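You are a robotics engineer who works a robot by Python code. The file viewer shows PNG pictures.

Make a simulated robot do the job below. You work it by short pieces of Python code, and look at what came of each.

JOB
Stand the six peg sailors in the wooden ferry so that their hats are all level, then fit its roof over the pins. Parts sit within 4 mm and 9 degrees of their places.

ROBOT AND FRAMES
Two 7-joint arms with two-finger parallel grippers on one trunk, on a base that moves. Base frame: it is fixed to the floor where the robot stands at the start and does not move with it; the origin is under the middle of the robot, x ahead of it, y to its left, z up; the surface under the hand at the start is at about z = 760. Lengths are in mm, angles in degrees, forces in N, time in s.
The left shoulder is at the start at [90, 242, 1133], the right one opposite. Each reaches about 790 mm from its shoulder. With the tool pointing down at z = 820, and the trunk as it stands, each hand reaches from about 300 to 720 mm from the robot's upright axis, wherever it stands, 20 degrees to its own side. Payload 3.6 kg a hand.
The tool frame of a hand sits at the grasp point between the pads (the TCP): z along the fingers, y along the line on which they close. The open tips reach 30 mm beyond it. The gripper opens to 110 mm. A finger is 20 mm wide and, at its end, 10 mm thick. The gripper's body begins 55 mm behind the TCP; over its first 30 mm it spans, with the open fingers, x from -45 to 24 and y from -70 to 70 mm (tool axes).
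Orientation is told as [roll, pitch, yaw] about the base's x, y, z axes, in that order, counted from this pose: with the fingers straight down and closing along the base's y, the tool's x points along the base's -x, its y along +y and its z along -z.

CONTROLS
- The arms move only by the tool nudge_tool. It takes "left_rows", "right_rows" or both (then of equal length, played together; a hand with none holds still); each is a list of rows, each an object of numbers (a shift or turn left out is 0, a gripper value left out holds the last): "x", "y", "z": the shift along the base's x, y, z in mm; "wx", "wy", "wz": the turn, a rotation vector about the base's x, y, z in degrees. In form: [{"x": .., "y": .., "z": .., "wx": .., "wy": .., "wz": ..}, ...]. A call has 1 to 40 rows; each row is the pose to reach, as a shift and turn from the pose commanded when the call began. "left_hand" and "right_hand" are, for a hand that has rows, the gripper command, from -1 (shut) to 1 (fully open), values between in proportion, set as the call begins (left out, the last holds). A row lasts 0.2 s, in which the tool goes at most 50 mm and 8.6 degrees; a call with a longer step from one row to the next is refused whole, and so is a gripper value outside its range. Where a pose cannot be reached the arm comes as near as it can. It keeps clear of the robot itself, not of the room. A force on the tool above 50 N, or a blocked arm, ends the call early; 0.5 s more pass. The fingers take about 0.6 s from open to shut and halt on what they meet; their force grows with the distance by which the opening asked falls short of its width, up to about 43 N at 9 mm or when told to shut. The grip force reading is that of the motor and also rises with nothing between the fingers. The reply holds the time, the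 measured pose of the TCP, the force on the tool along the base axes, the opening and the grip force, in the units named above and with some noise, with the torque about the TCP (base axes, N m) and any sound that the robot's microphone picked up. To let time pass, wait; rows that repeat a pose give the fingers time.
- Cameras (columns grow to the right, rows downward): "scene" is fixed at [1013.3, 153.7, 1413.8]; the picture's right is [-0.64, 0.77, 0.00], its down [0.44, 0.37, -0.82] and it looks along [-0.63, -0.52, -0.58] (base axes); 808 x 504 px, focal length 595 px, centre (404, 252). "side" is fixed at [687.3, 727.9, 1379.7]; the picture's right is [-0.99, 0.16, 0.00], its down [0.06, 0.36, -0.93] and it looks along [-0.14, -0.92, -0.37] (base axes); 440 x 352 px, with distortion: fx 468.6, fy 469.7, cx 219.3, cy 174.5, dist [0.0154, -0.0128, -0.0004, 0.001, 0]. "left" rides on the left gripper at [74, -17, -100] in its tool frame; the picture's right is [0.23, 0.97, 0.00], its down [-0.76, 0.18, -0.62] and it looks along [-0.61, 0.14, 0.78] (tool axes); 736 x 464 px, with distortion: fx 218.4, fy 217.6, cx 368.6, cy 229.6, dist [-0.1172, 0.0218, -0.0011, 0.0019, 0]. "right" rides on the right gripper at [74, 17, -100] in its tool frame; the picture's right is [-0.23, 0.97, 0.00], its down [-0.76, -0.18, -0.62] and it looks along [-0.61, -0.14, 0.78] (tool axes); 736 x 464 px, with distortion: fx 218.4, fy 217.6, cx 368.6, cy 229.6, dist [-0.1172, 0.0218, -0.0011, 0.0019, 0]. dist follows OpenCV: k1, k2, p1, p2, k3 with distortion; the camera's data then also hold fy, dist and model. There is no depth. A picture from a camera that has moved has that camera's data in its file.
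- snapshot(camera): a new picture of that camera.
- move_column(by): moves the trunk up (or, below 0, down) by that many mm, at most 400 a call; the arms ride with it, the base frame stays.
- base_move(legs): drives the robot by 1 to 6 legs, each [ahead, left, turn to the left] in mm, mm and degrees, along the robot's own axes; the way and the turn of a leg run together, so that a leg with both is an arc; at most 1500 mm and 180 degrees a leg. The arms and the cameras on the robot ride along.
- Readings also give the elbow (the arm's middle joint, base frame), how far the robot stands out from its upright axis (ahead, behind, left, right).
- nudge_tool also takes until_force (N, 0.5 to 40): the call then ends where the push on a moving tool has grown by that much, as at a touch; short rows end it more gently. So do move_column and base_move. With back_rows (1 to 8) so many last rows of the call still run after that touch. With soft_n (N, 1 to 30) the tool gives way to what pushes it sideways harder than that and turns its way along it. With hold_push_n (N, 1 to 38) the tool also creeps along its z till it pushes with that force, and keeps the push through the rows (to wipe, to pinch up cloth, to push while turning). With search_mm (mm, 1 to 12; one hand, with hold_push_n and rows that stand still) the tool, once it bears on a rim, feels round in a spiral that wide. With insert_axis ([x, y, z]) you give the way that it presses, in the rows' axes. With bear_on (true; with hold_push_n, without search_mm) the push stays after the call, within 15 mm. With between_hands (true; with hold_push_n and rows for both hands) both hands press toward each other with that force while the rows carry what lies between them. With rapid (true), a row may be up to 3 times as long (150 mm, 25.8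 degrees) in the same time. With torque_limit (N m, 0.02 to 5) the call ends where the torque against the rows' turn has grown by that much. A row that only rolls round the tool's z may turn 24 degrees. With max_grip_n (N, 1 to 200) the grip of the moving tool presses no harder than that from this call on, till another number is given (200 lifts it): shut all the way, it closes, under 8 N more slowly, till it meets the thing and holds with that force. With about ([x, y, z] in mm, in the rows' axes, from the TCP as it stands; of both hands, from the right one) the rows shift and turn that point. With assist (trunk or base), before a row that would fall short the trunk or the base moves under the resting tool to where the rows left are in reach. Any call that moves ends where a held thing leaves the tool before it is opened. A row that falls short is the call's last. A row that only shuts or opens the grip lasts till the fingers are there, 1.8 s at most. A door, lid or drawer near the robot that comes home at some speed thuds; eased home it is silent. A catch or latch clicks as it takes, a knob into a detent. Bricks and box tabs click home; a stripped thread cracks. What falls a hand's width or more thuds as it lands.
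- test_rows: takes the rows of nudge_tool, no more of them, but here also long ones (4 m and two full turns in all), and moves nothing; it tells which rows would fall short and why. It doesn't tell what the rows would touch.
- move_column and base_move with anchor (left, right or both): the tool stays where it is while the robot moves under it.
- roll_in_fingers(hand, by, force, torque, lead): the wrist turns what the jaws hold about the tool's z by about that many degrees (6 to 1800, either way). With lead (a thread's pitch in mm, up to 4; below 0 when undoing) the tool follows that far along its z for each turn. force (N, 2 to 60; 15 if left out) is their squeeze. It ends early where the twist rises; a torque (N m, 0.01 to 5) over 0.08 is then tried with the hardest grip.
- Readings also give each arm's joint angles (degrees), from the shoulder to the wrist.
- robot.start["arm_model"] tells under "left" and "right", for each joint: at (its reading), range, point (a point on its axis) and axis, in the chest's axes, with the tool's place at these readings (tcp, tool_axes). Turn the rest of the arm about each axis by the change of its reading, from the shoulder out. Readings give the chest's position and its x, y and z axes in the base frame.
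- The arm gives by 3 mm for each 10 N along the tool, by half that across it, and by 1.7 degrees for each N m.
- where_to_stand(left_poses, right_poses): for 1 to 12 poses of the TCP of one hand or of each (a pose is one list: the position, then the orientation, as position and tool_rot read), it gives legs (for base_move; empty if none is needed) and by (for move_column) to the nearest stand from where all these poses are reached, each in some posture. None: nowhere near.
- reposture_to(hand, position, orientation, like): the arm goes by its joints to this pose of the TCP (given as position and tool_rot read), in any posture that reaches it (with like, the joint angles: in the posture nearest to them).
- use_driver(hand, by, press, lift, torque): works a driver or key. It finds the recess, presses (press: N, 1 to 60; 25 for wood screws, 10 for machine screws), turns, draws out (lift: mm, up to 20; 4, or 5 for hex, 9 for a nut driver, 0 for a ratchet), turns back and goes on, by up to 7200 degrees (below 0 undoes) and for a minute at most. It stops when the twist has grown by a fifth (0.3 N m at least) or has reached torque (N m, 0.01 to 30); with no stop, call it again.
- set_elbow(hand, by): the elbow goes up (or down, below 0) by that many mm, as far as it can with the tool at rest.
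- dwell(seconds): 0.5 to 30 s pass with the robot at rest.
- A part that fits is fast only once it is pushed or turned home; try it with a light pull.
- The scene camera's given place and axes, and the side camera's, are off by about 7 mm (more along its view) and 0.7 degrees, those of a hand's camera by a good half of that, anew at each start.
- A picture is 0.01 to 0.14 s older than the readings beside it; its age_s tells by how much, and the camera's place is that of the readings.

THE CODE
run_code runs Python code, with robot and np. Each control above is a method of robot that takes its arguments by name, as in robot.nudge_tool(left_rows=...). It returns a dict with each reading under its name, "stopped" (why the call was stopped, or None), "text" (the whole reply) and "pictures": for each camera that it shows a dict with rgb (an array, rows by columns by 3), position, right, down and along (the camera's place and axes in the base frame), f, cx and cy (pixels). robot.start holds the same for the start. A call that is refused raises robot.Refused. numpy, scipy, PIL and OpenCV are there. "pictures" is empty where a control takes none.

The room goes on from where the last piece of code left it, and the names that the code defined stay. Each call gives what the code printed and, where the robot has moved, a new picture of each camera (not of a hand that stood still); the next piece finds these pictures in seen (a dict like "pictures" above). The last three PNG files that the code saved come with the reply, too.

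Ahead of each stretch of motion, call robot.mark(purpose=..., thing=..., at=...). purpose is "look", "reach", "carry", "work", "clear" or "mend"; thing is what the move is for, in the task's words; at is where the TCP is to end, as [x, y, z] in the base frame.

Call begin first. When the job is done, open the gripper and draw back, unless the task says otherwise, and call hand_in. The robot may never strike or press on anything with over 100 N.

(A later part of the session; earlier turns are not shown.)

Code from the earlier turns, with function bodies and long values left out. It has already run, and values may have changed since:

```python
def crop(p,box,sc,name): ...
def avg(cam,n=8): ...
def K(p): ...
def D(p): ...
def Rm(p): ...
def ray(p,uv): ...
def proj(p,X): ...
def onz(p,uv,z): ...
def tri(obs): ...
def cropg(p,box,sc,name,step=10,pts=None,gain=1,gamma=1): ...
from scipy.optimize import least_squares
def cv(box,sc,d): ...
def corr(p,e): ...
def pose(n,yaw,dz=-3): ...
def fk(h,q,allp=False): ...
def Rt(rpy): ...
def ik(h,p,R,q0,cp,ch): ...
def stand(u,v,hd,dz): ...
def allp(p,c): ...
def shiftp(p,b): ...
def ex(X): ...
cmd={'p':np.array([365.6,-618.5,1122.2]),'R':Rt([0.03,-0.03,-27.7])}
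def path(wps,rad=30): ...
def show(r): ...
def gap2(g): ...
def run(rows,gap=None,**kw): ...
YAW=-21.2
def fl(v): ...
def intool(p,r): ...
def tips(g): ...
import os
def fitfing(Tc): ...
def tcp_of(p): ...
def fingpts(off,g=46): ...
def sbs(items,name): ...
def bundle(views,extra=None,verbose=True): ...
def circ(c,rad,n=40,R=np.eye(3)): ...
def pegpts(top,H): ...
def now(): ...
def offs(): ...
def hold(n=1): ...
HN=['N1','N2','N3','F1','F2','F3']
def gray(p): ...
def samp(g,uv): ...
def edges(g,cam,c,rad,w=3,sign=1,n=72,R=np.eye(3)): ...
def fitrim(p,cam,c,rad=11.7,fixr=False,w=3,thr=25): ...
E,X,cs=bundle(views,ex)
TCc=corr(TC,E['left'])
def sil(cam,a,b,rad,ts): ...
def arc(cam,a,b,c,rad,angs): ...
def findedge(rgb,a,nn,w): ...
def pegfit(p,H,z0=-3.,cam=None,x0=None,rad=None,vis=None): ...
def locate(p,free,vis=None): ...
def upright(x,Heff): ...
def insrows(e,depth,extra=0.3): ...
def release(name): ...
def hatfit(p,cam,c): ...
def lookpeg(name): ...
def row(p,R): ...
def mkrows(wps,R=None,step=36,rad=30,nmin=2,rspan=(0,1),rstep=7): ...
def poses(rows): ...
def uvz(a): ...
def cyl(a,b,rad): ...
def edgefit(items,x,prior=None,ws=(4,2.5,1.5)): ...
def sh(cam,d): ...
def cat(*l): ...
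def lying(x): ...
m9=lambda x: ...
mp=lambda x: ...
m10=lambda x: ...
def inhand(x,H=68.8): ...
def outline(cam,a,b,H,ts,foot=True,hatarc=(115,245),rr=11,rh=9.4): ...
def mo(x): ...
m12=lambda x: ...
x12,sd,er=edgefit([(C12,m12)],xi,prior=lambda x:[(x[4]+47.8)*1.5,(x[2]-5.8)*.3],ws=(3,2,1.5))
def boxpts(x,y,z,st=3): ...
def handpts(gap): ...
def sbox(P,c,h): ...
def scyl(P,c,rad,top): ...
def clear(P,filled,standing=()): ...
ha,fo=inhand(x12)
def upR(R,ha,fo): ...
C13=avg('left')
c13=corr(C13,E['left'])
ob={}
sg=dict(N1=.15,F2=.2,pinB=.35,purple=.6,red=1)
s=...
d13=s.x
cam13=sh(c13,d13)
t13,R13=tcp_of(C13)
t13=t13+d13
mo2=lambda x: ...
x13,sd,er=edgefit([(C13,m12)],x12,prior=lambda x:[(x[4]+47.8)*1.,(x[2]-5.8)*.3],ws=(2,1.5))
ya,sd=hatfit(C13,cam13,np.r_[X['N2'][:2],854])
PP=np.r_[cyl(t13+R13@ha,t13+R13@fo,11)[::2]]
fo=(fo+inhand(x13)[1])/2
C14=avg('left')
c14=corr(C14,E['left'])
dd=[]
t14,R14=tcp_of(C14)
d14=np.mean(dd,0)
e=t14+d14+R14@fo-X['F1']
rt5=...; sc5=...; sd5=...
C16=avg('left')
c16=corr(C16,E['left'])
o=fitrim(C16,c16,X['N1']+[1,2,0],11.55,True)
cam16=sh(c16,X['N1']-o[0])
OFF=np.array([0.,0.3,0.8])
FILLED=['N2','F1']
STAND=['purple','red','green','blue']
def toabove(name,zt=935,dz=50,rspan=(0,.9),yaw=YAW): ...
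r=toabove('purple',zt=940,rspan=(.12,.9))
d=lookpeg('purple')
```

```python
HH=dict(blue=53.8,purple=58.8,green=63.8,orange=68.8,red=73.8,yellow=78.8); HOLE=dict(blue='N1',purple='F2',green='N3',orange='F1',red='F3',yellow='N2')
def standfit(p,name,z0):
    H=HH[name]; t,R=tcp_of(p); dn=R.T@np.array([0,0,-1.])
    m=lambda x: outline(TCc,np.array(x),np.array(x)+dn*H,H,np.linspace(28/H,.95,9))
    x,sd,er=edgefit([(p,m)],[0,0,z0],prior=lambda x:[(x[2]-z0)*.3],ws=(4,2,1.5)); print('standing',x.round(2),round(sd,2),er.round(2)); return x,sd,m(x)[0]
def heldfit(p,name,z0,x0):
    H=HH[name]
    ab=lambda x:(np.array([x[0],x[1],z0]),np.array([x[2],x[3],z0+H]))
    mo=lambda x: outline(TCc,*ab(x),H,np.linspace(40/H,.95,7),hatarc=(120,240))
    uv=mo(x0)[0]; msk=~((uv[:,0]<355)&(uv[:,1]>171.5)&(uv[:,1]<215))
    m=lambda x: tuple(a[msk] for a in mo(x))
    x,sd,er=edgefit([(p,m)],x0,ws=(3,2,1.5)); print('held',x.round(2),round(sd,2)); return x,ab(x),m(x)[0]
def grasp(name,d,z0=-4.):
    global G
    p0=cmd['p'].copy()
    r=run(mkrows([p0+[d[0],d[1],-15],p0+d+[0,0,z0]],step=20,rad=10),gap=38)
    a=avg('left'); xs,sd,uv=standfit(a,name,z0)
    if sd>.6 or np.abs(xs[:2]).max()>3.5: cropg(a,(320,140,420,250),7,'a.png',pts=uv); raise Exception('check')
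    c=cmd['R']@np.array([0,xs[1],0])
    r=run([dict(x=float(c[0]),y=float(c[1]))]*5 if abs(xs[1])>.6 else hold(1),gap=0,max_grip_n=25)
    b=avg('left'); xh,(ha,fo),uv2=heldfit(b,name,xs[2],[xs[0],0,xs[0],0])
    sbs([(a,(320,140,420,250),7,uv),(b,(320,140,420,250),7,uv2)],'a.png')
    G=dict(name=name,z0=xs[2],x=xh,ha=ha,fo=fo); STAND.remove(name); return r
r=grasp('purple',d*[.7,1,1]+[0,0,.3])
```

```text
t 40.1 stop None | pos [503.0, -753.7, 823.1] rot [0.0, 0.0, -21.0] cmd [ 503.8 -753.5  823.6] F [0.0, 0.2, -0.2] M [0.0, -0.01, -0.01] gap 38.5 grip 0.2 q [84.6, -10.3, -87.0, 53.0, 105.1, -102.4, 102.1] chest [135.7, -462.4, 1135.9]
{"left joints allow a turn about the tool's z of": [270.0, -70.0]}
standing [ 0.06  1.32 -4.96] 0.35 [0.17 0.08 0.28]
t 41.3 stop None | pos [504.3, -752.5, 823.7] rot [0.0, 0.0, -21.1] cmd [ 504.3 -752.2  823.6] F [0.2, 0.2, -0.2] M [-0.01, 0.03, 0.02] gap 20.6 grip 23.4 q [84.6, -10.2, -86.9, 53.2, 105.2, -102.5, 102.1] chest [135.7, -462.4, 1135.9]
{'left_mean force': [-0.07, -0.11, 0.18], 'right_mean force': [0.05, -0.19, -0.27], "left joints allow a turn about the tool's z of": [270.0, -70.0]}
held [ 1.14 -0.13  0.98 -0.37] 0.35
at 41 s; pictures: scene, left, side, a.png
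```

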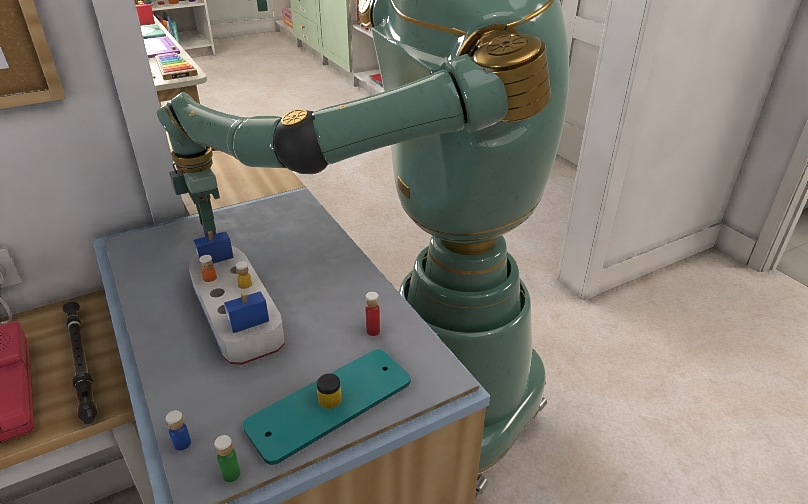

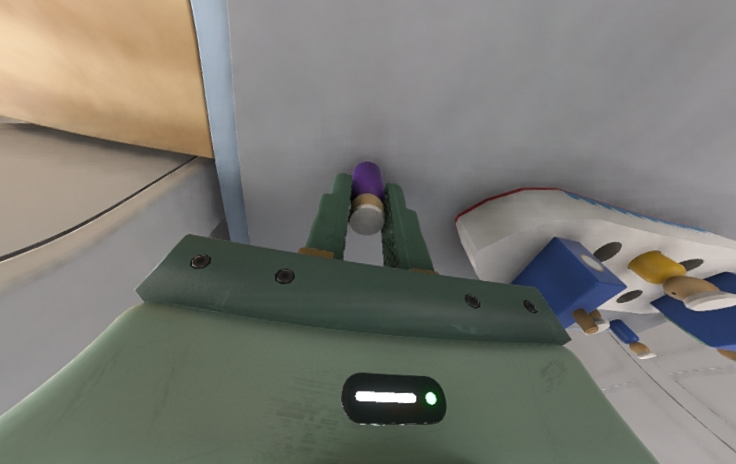

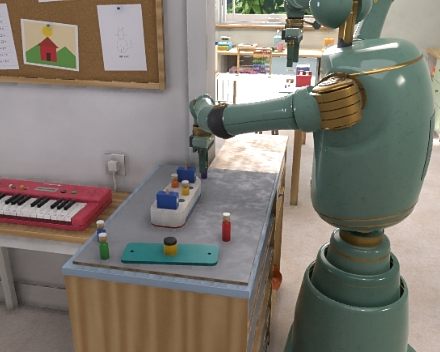

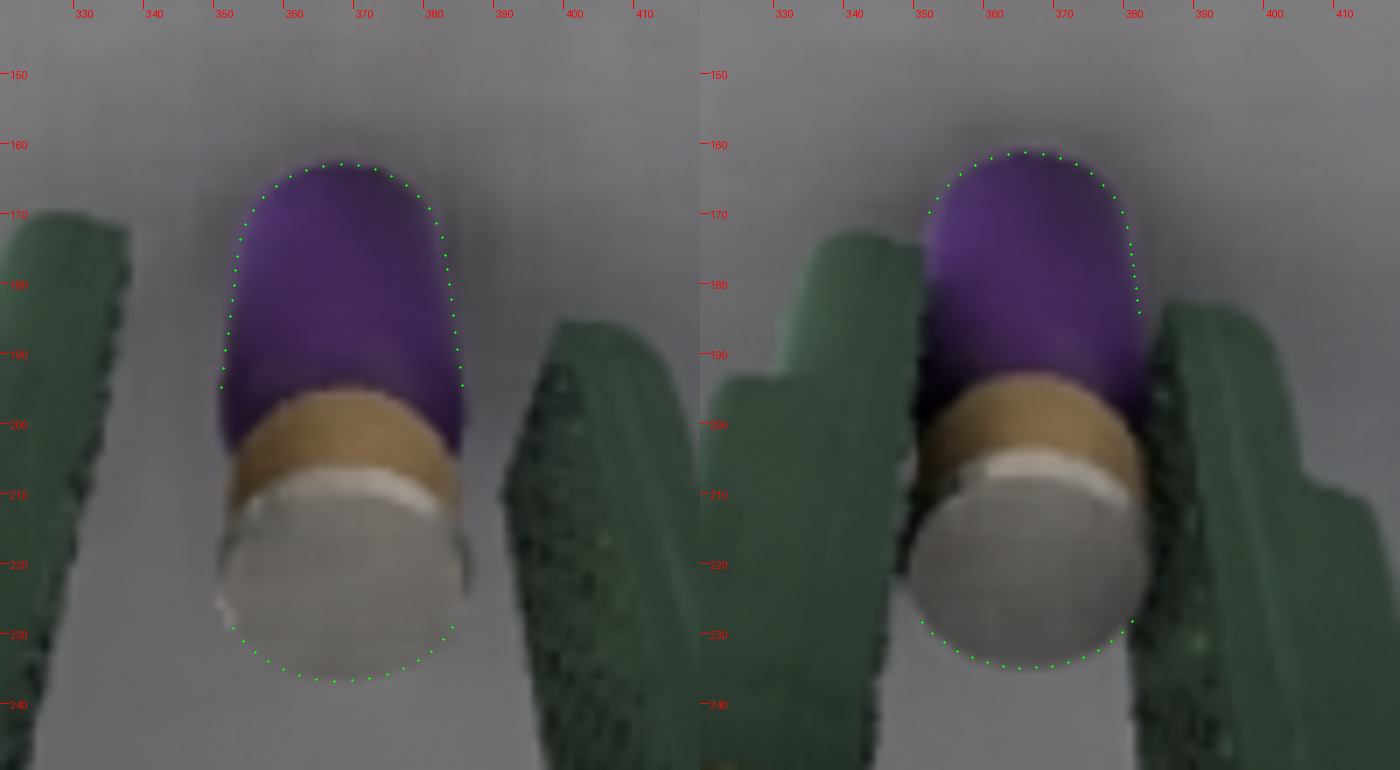

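```python
DEPTH=dict(N1=14.5,F2=19.5,N3=24.5,F1=29.5,F3=34.5,N2=39.5)
def carry(h=4.5,margin=24):
    name=G['name']; n=HOLE[name]; ha,fo=G['ha'],G['fo']
    Rg=upR(Rt([0,0,YAW]),ha,fo); T=X[n]+[0,0,h]-Rg@fo-OFF; p0=cmd['p'].copy(); zt=870+fo[2]+margin
    rows=mkrows([np.r_[p0[:2],zt],np.r_[T[:2],zt],T],Rg,rad=[55,32])
    pegP=np.array([ha+(fo-ha)*t for t in np.linspace(0,1,8)])
    a=min(min(clear(p+handpts(21)@R.T,FILLED,STAND).values()) for p,R in poses(rows)); b=min(min(v for k,v in clear(p+pegP@R.T,FILLED,STAND).items() if k!='deck') for p,R in poses(rows))
    t=robot.test_rows(left_rows=rows)['text']; print(len(rows),t,a,b); assert 'every row' in t and a>6 and b>20
    robot.mark(purpose='carry',thing=name+' peg sailor',at=fl(T-[0,0,h+DEPTH[n]]))
    return run(rows)
def measure():
    name=G['name']; n=HOLE[name]; p=avg('left')
    cam,t,R=locate(p,[k for k in HN if k not in FILLED and k!=n])
    xh,(ha,fo),uv=heldfit(p,name,G['z0'],G['x'])
    e=t+R@G['fo']-X[n]; print('foot-hole',e.round(2),(t+R@fo-X[n]).round(2),'off',(t-cmd['p']).round(2))
    cropg(p,(280,90,460,250),6,'a.png',pts=np.r_[proj(cam,np.concatenate([circ(X[k],11.55) for k in HN if k not in FILLED])),uv[::2]]); return e,p
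r=carry(); e,p=measure()
```

```text
15 every row is in reach 12.6 26.2
t 44.7 stop None | pos [630.1, -546.2, 873.4] rot [0.2, 0.2, -21.0] cmd [ 631.3 -545.8  872.3] F [0.1, -0.3, 0.9] M [0.0, 0.01, 0.0] gap 20.6 grip 23.7 q [85.0, 30.6, -78.6, 87.8, 113.1, -113.2, 99.3] chest [135.8, -462.3, 1135.8]
{"left joints allow a turn about the tool's z of": [290.0, -80.0]}
holes used {'N1': (62, 0.09), 'N3': (72, 0.09), 'F3': (72, 0.12)} shift [-0.28 -0.27  1.36] res 1.7
held [ 1.05 -0.09  1.44 -0.07] 0.43
foot-hole [-0.16 -2.2   4.66] [-0.49 -1.76  4.66] off [-0.03 -1.64  0.96]
at 45 s; pictures: scene, left, side, a.png
```

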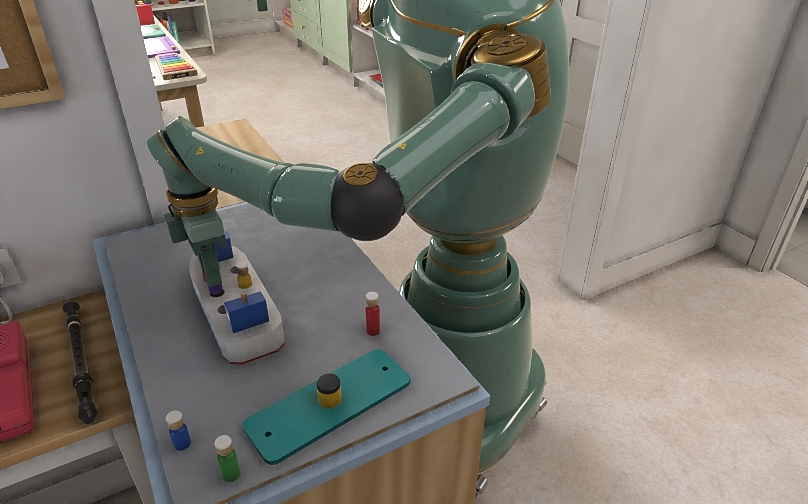

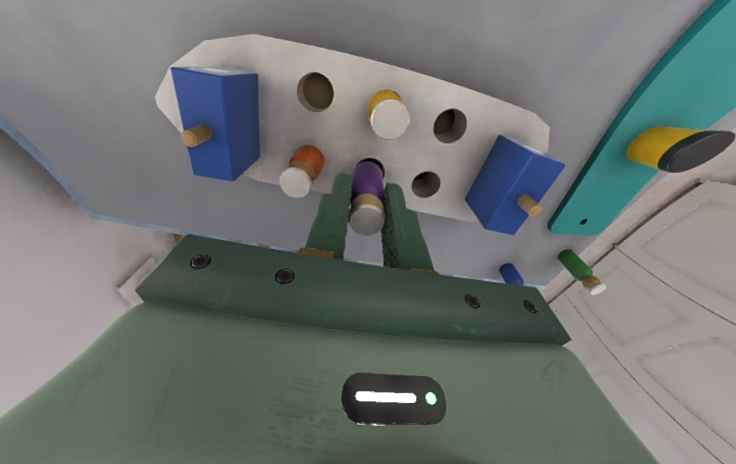

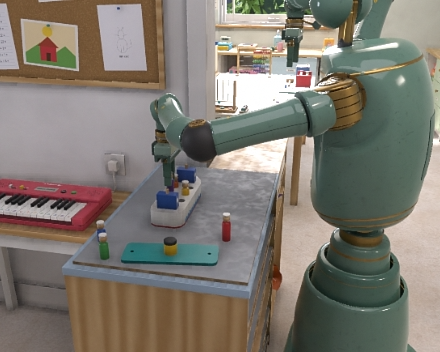

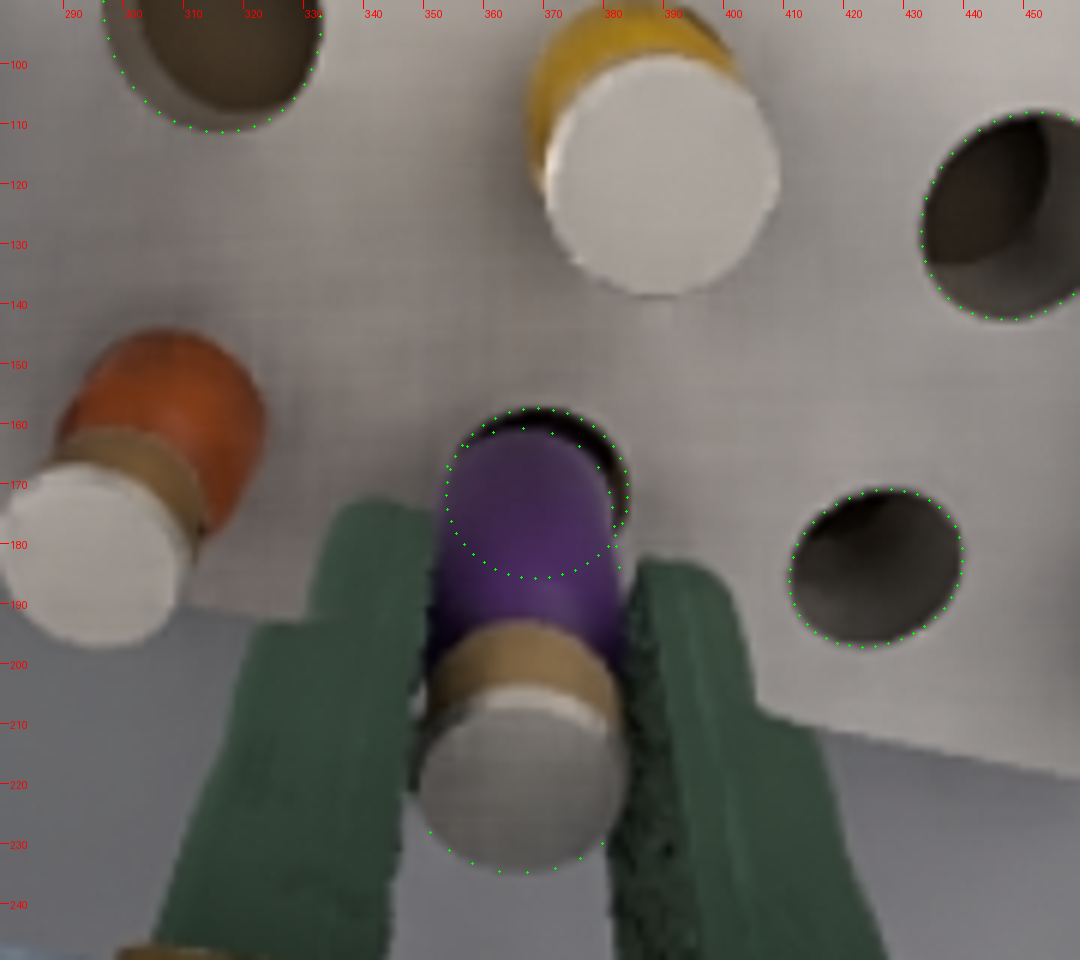

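```python
def insert(e):
    n=HOLE[G['name']]
    if np.linalg.norm(e[:2])>1.0:
        dz=-(e[2]-1.8); r=run([dict(x=-.9*e[0],y=-.9*e[1],z=dz/2),dict(x=-.9*e[0],y=-.9*e[1],z=dz)]); e,p=measure()
        assert np.linalg.norm(e[:2])<1.4
    r=run(insrows(e,DEPTH[n]),until_force=6)
    p=avg('left'); t,R=tcp_of(p); print('depth by readings',X[n][2]-(t+R@G['fo'])[2],X[n][2]-(r['left_position']+R@G['fo'])[2],'of',DEPTH[n])
    cropg(p,(280,110,460,270),5,'b.png'); return r
r=insert(e)
```

```text
t 45.4 stop None | pos [630.9, -542.3, 869.5] rot [0.0, 0.2, -21.1] cmd [ 631.4 -543.8  869.5] F [0.4, -0.5, -0.6] M [0.0, 0.04, -0.04] gap 20.6 grip 23.7 q [84.5, 31.2, -78.5, 88.4, 112.7, -112.8, 98.9] chest [135.8, -462.4, 1135.8]
{"left joints allow a turn about the tool's z of": [290.0, -80.0]}
holes used {'N1': (61, 0.09), 'N3': (72, 0.08), 'F3': (72, 0.13)} shift [ 0.26 -1.55  0.23] res 0.3
held [ 0.93  0.14  2.55 -1.55] 0.34
foot-hole [-0.04  1.48  1.79] [-1.93  0.94  1.79] off [-0.12 -0.12  0.94]
Traceback (most recent call last):
  File "code46", line 10, in <module>
    r=insert(e)
  File "code46", line 6, in insert
    assert np.linalg.norm(e[:2])<1.4
           ^^^^^^^^^^^^^^^^^^^^^^^^^
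AssertionError
at 45 s; pictures: scene, left, side, a.png
```

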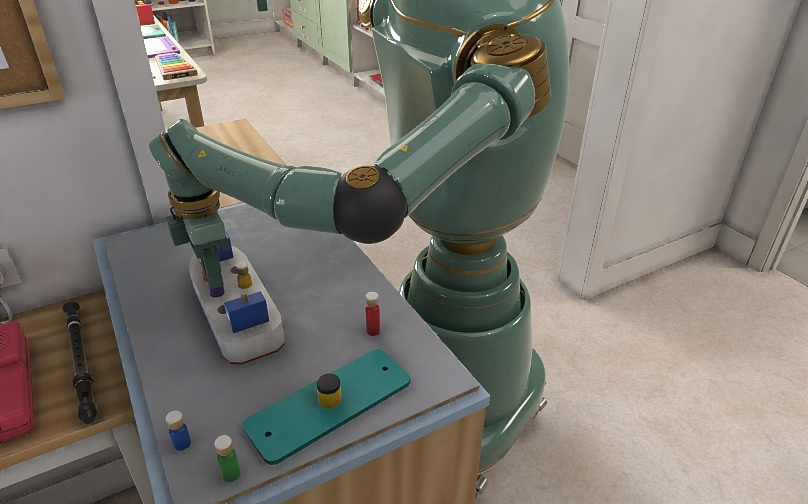

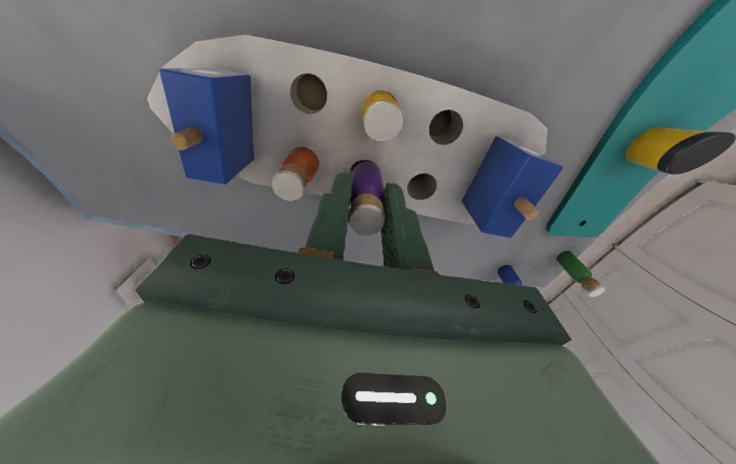

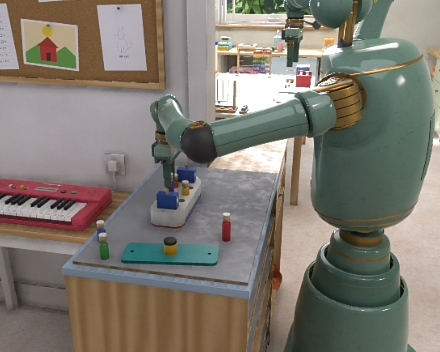

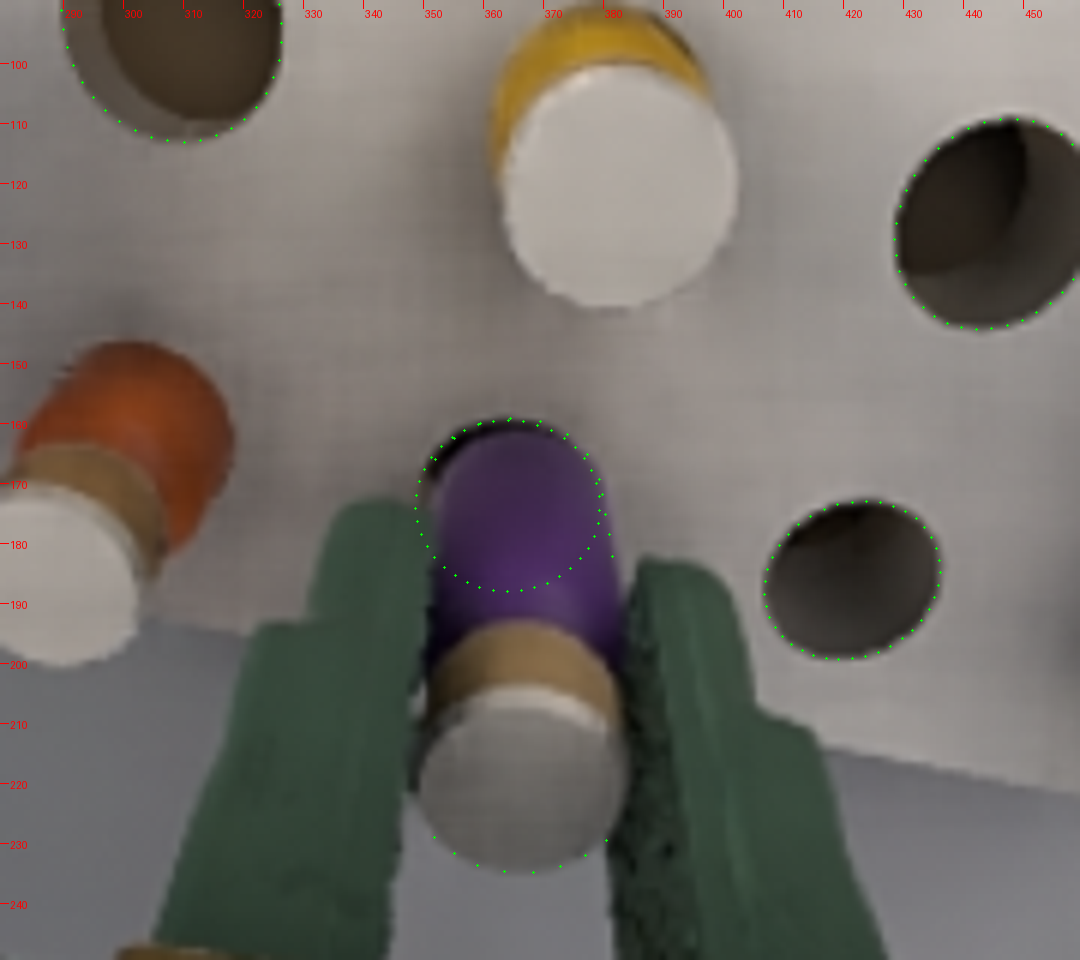

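```python
r=robot.dwell(seconds=0.5); show(r); e,p=measure()
```

```text
t 45.9 stop None | pos [631.1, -542.1, 869.7] rot [0.1, 0.2, -20.9] cmd [ 631.4 -543.8  869.5] F [0.5, -0.1, 0.1] M [0.01, 0.02, -0.01] gap 20.6 grip 24.1 q [84.5, 31.3, -78.5, 88.4, 112.7, -112.8, 99.0] chest [135.8, -462.3, 1135.8]
{'left_mean force': [0.16, -0.23, -0.07], 'right_mean force': [-0.36, 0.02, 0.09]}
holes used {'N1': (64, 0.07), 'N3': (72, 0.08), 'F3': (72, 0.12)} shift [ 0.2  -1.52 -0.02] res 0.4
held [ 0.92  0.16  2.68 -1.67] 0.38
foot-hole [0.2  1.67 1.68] [-1.86  1.06  1.68] off [0.08 0.05 0.84]
at 46 s; pictures: scene, side, a.png
```

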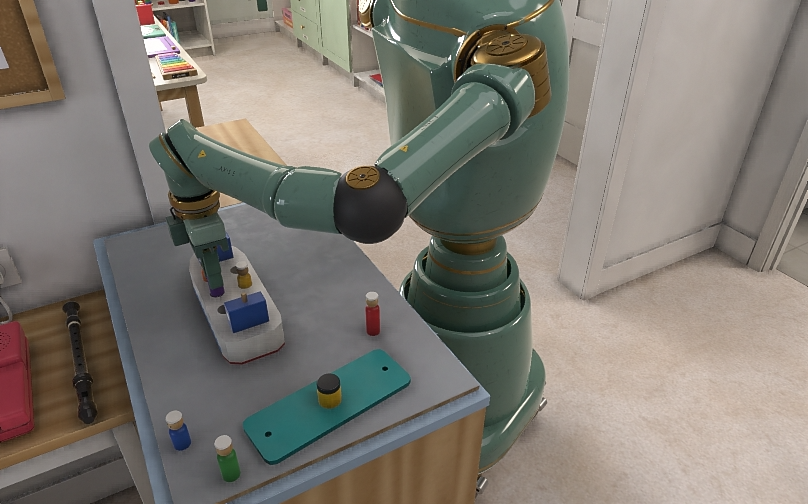

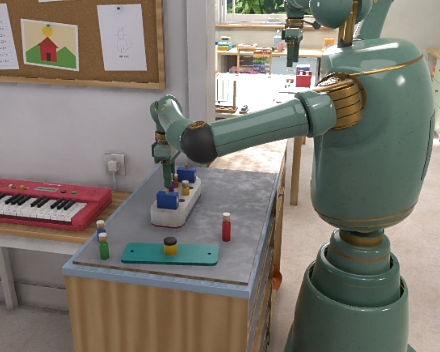

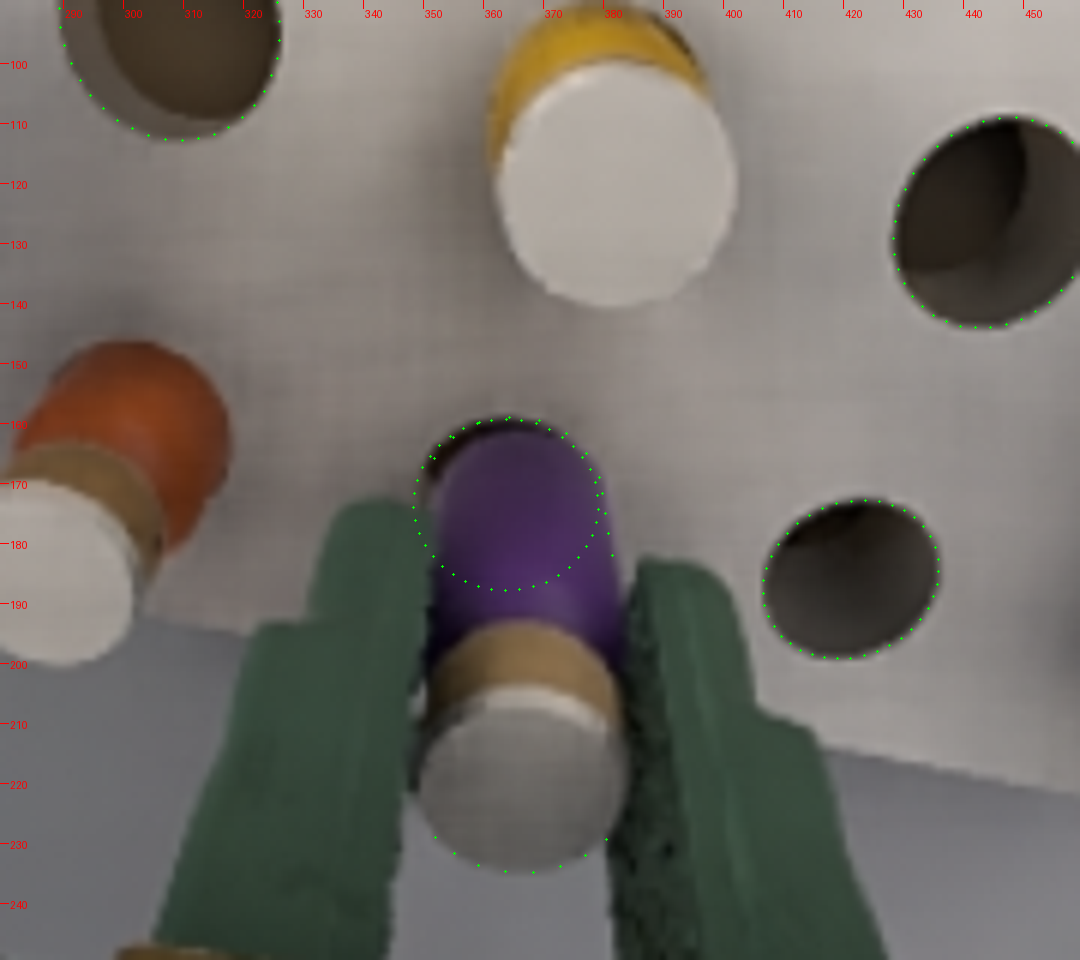

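```python
def final(e):
    n=HOLE[G['name']]
    r=run(insrows(e,DEPTH[n]),until_force=6)
    p=avg('left'); t,R=tcp_of(p); print('depth by readings',X[n][2]-(t+R@G['fo'])[2],X[n][2]-(r['left_position']+R@G['fo'])[2],'of',DEPTH[n])
    cropg(p,(280,110,460,270),5,'b.png'); return r
r=final(e)
```

```text
t 47.9 stop None | pos [630.6, -544.3, 849.3] rot [-0.1, 0.1, -21.0] cmd [ 631.2 -545.4  848. ] F [-0.4, -1.2, 2.6] M [-0.12, 0.0, 0.0] gap 20.6 grip 23.9 q [82.0, 30.9, -78.4, 87.4, 109.3, -110.3, 96.9] chest [135.5, -462.6, 1135.9]
{"left joints allow a turn about the tool's z of": [280.0, -80.0]}
depth by readings 18.93600900343199 19.33018076757878 of 19.5
at 48 s; pictures: scene, left, side, b.png
```

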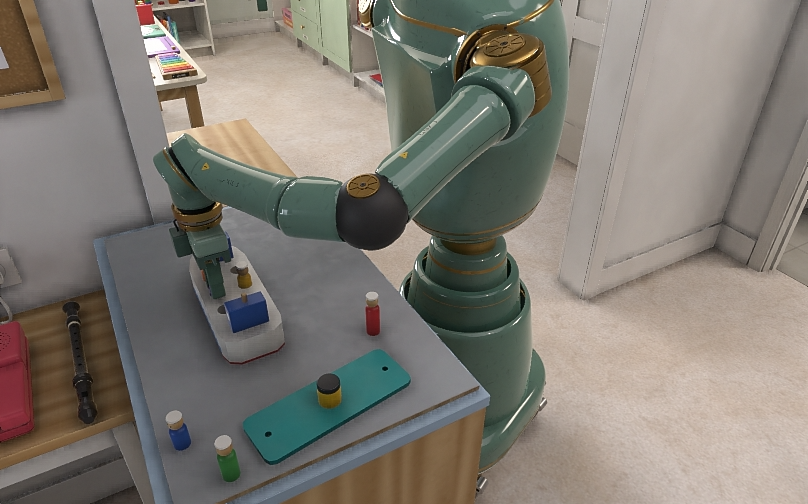

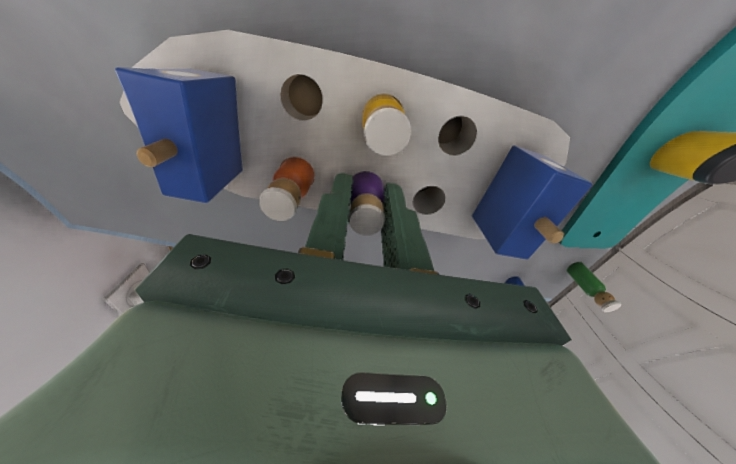

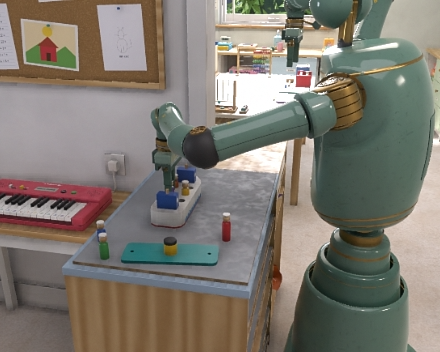

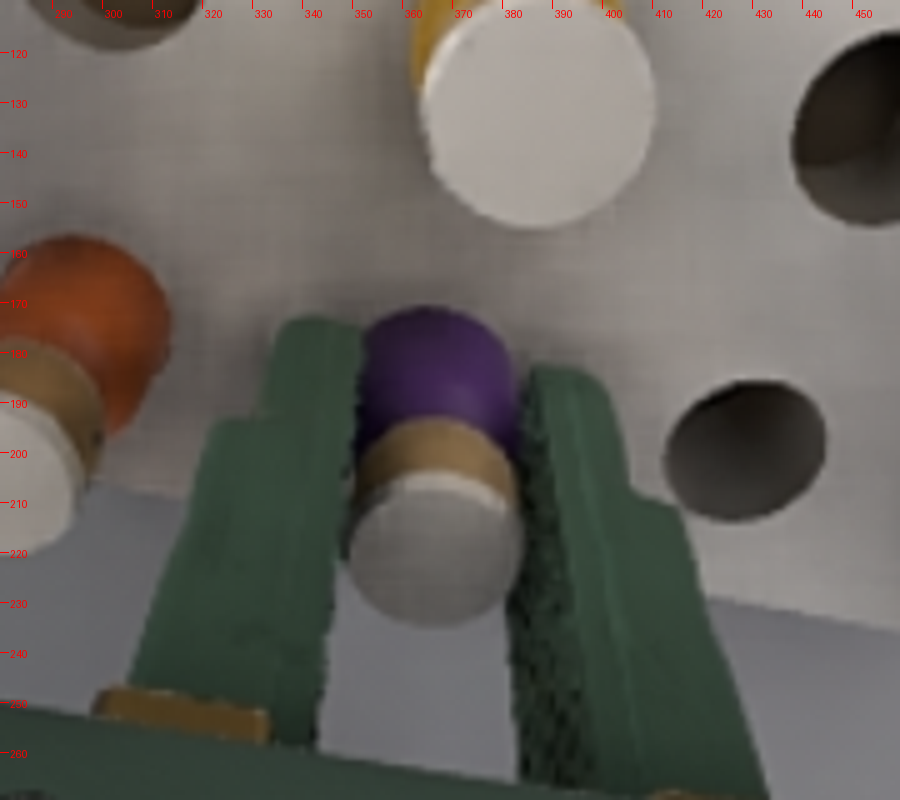

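```python
Ry=Rt([0,0,YAW])
t=robot.test_rows(left_rows=[row(cmd['p']+[0,0,85],Ry),row(X['red']+[0,0,90],Ry),row(X['red']+[0,0,-5],Ry)])['text']; print(t); assert 'every row' in t
r=release('purple'); FILLED.append('F2')
r=toabove('red',zt=938); d=lookpeg('red'); print(r['left_elbow'])
```

```text
every row is in reach
t 48.4 stop None | pos [630.9, -542.7, 847.5] rot [0.3, -0.1, -21.1] cmd [ 631.2 -545.4  848. ] F [-0.6, 0.6, 0.4] M [0.02, 0.0, 0.01] gap 29.6 grip 0.0 q [81.9, 30.9, -78.6, 87.5, 108.9, -110.4, 97.2] chest [135.8, -462.3, 1135.8]
{'left_mean force': [-0.3, -0.6, 0.87], 'right_mean force': [0.22, -0.02, 0.19], "left joints allow a turn about the tool's z of": [280.0, -80.0]}
[('F1', 3.7), ('F2', 5.2), ('F2', 18.2), ('F2', 48.2), ('pinS', 52.2), ('pinS', 48.9), ('pinS', 59.1), ('pinS', 76.6), ('red', 73.9), ('red', 64.9), ('red', 54.8), ('red', 36.6), ('red', 24.3), ('red', 19.8)]
14 every row is in reach
t 51.7 stop None | pos [499.3, -323.2, 892.2] rot [-0.1, -0.1, -21.1] cmd [ 500.9 -325.8  892.5] F [0.9, -0.7, 0.4] M [-0.02, -0.02, 0.05] gap 29.6 grip 0.1 q [80.8, 77.1, -80.8, 142.4, 111.9, -105.3, 105.0] chest [133.9, -461.2, 1136.2]
{"left joints allow a turn about the tool's z of": [280.0, -60.0]}
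hat [ 501.26 -324.71  843.31] vs map [0.37 0.78 0.  ] sd 0.27 hat-tcp [  2.11  -0.15 -50.52]
[485.4, -32.9, 1104.2]
at 52 s; pictures: scene, left, side, a.png
```

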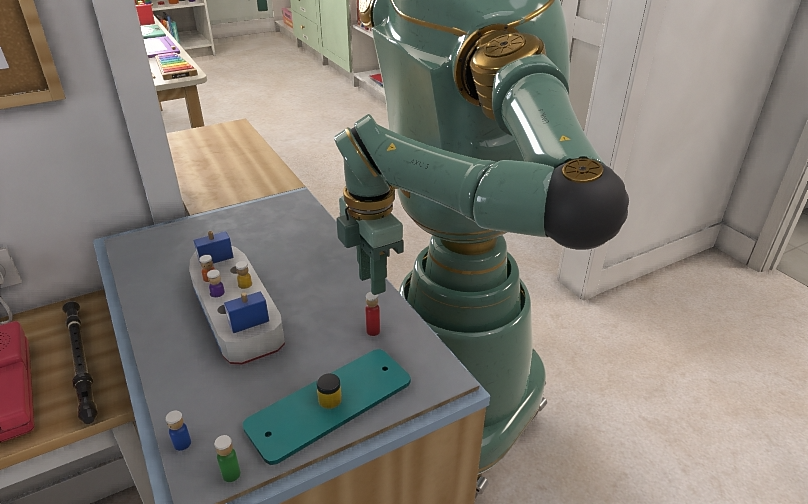

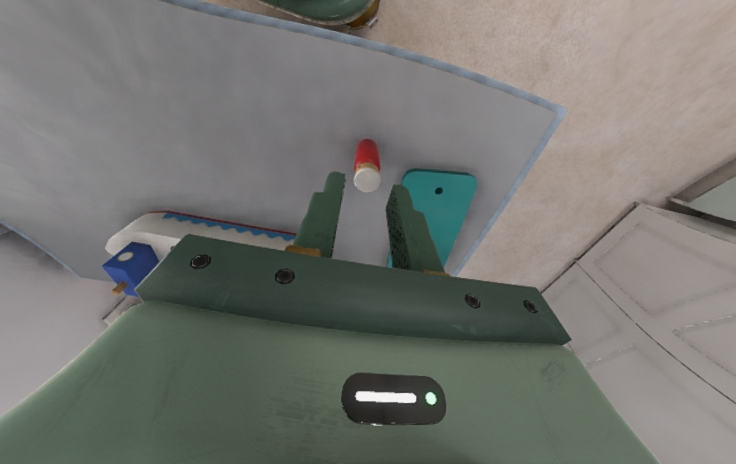

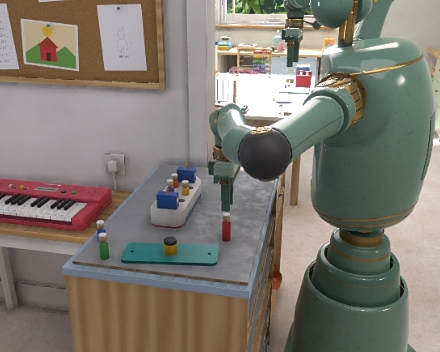

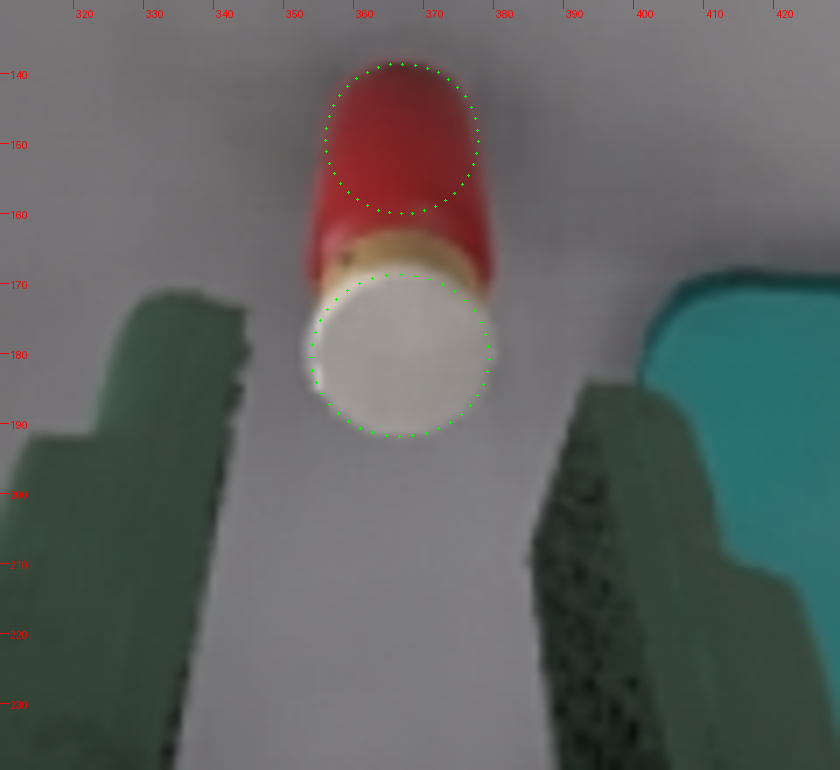

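```python
Cred=avg('left')
r=grasp('red',np.array([d[0]*.4,d[1]*.4,-49.7]))
assert 19.5<r['left_finger_gap']<21.5
def carry(h=4.,margin=24):
    name=G['name']; n=HOLE[name]; ha,fo=G['ha'],G['fo']
    Rg=upR(Rt([0,0,YAW]),ha,fo); T=X[n]+[0,0,h]-Rg@fo-OFF; p0=cmd['p'].copy(); zt=870+fo[2]+margin
    rows=mkrows([np.r_[p0[:2],zt],np.r_[T[:2],zt],T+[0,0,4]],Rg,rad=[55,32])
    for dz in(2.5,1.5): w=dict(rows[-1]); w['z']-=dz; rows.append(w)
    pegP=np.array([ha+(fo-ha)*t for t in np.linspace(0,1,8)])
    a=min(min(clear(p+handpts(21)@R.T,FILLED,STAND).values()) for p,R in poses(rows)); b=min(min(v for k,v in clear(p+pegP@R.T,FILLED,STAND).items() if k!='deck') for p,R in poses(rows))
    t=robot.test_rows(left_rows=rows)['text']; print(len(rows),t,a,b); assert 'every row' in t and a>6 and b>20
    robot.mark(purpose='carry',thing=name+' peg sailor',at=fl(T-[0,0,h+DEPTH[n]]))
    return run(rows)
os.rename('a.png','c.png')
r=carry(); e,p=measure()
```

```text
t 53.2 stop None | pos [500.9, -324.6, 838.1] rot [-0.1, -0.1, -21.1] cmd [ 501.7 -325.9  838.8] F [-1.7, 0.8, -0.1] M [-0.03, 0.03, -0.03] gap 37.5 grip 0.0 q [72.2, 74.8, -84.0, 138.6, 97.9, -97.5, 101.2] chest [134.0, -461.2, 1136.2]
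{"left joints allow a turn about the tool's z of": [270.0, -70.0]}
standing [-0.42  1.13 -3.87] 0.33 [0.15 0.06 0.22]
t 54.4 stop None | pos [502.4, -324.0, 837.3] rot [0.0, 0.0, -21.2] cmd [ 502.1 -324.8  838.8] F [-1.0, -0.2, 0.1] M [-0.01, 0.0, 0.05] gap 20.4 grip 23.6 q [72.2, 75.1, -83.9, 138.4, 98.1, -97.4, 100.6] chest [134.0, -461.2, 1136.2]
{'left_mean force': [0.23, 0.26, 0.4], 'right_mean force': [-0.42, -0.08, 0.11], "left joints allow a turn about the tool's z of": [270.0, -70.0]}
held [-0.84  0.53 -0.21 -0.55] 0.26
17 every row is in reach 14.2 34.4
t 58.3 stop None | pos [645.9, -501.7, 886.0] rot [0.7, -0.3, -21.3] cmd [ 645.9 -502.6  887.9] F [-0.5, -0.1, 0.0] M [-0.01, 0.01, 0.0] gap 20.4 grip 23.6 q [84.4, 38.0, -75.8, 92.8, 115.0, -116.1, 97.8] chest [134.1, -461.3, 1136.0]
{"left joints allow a turn about the tool's z of": [290.0, -80.0]}
holes used {'N1': (72, 0.09), 'N3': (72, 0.1)} shift [ 0.98 -1.5   0.13] res 0.9
held [-0.89  0.5   0.09 -0.59] 0.35
foot-hole [1.03 0.6  2.99] [0.74 0.67 2.99] off [ 1.34  1.09 -0.2 ]
at 58 s; pictures: scene, left, side, c.png, a.png
```

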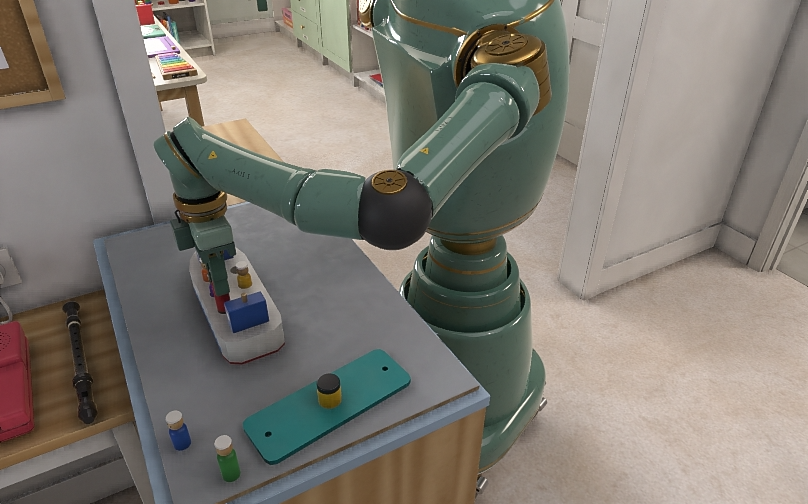

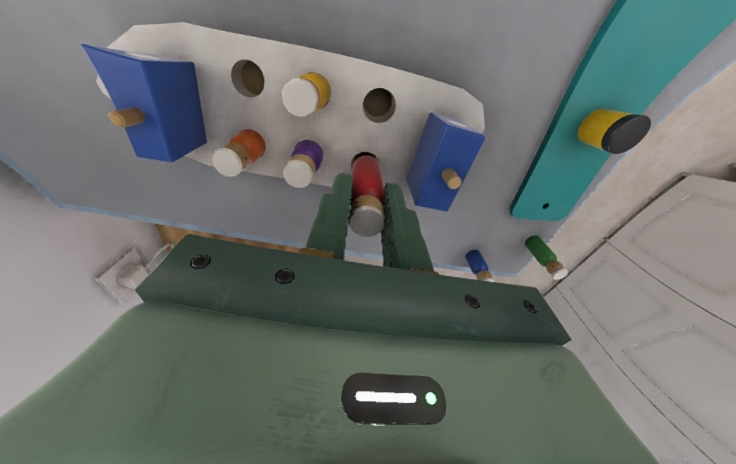

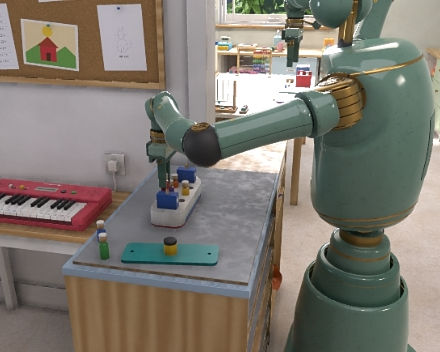

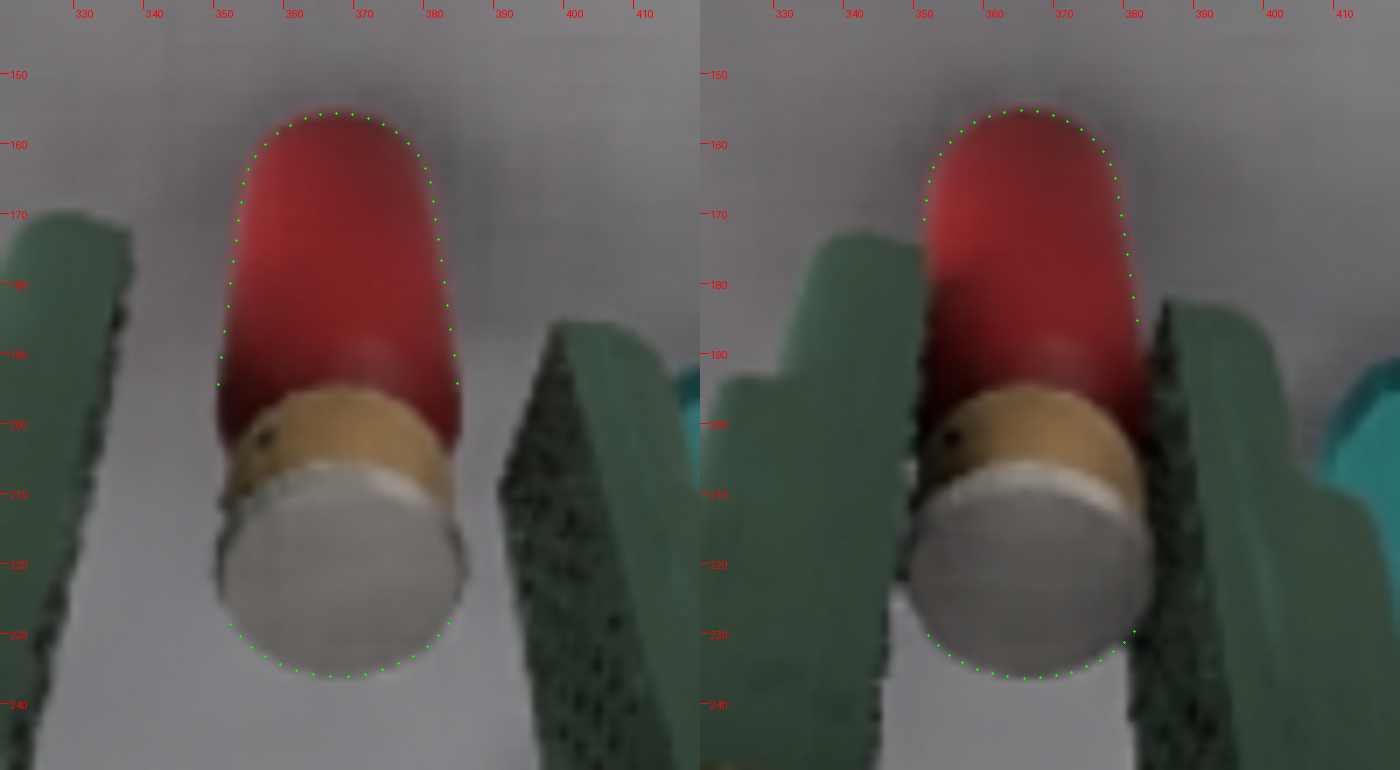

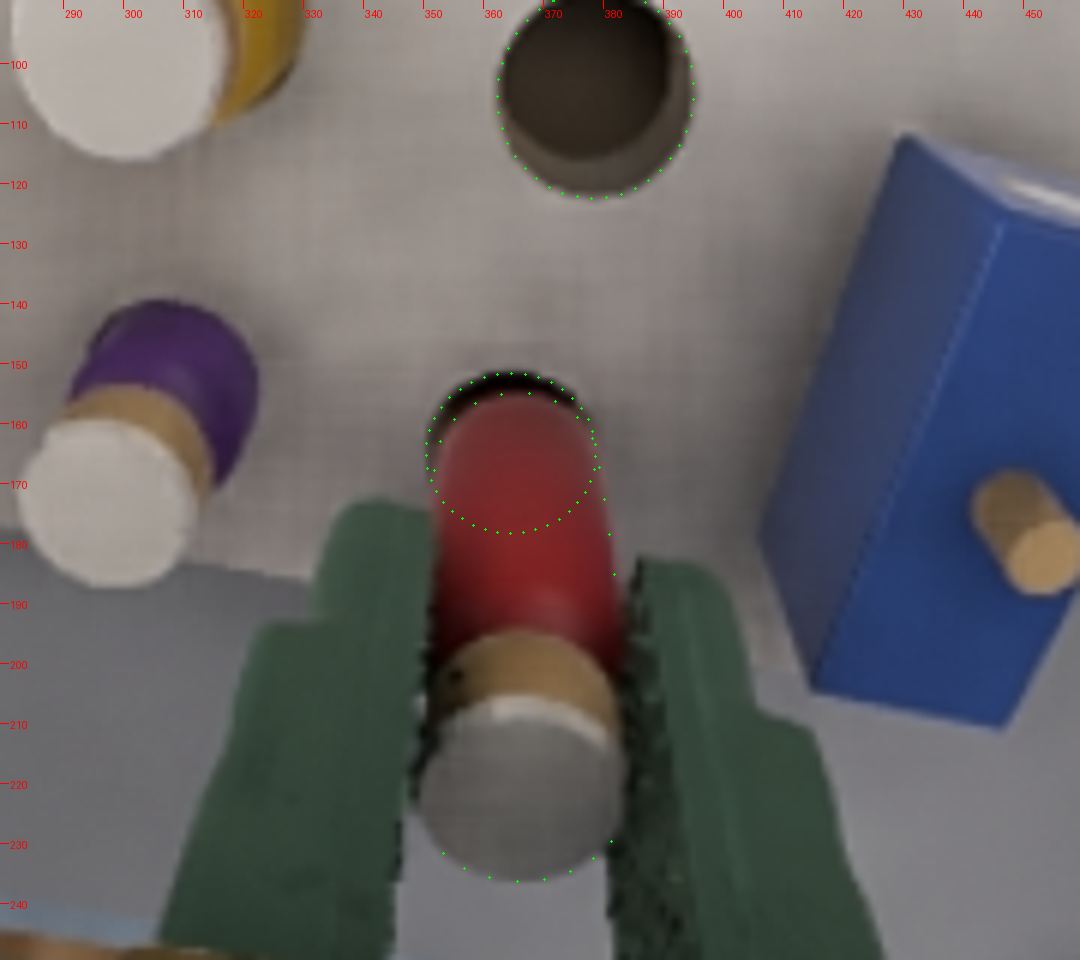

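```python
Cf3=p
r=final(e*[.7,.7,1])
```

```text
t 61.0 stop None | pos [645.5, -501.0, 850.5] rot [0.9, -0.4, -21.2] cmd [ 645.2 -503.   850.1] F [0.2, 0.4, -0.1] M [0.02, 0.0, 0.01] gap 20.4 grip 24.0 q [79.9, 37.2, -75.8, 91.3, 108.9, -112.0, 94.7] chest [134.1, -461.3, 1136.0]
{"left joints allow a turn about the tool's z of": [280.0, -80.0]}
depth by readings 32.82357590073684 34.2111606556374 of 34.5
at 61 s; pictures: scene, left, side, b.png
```

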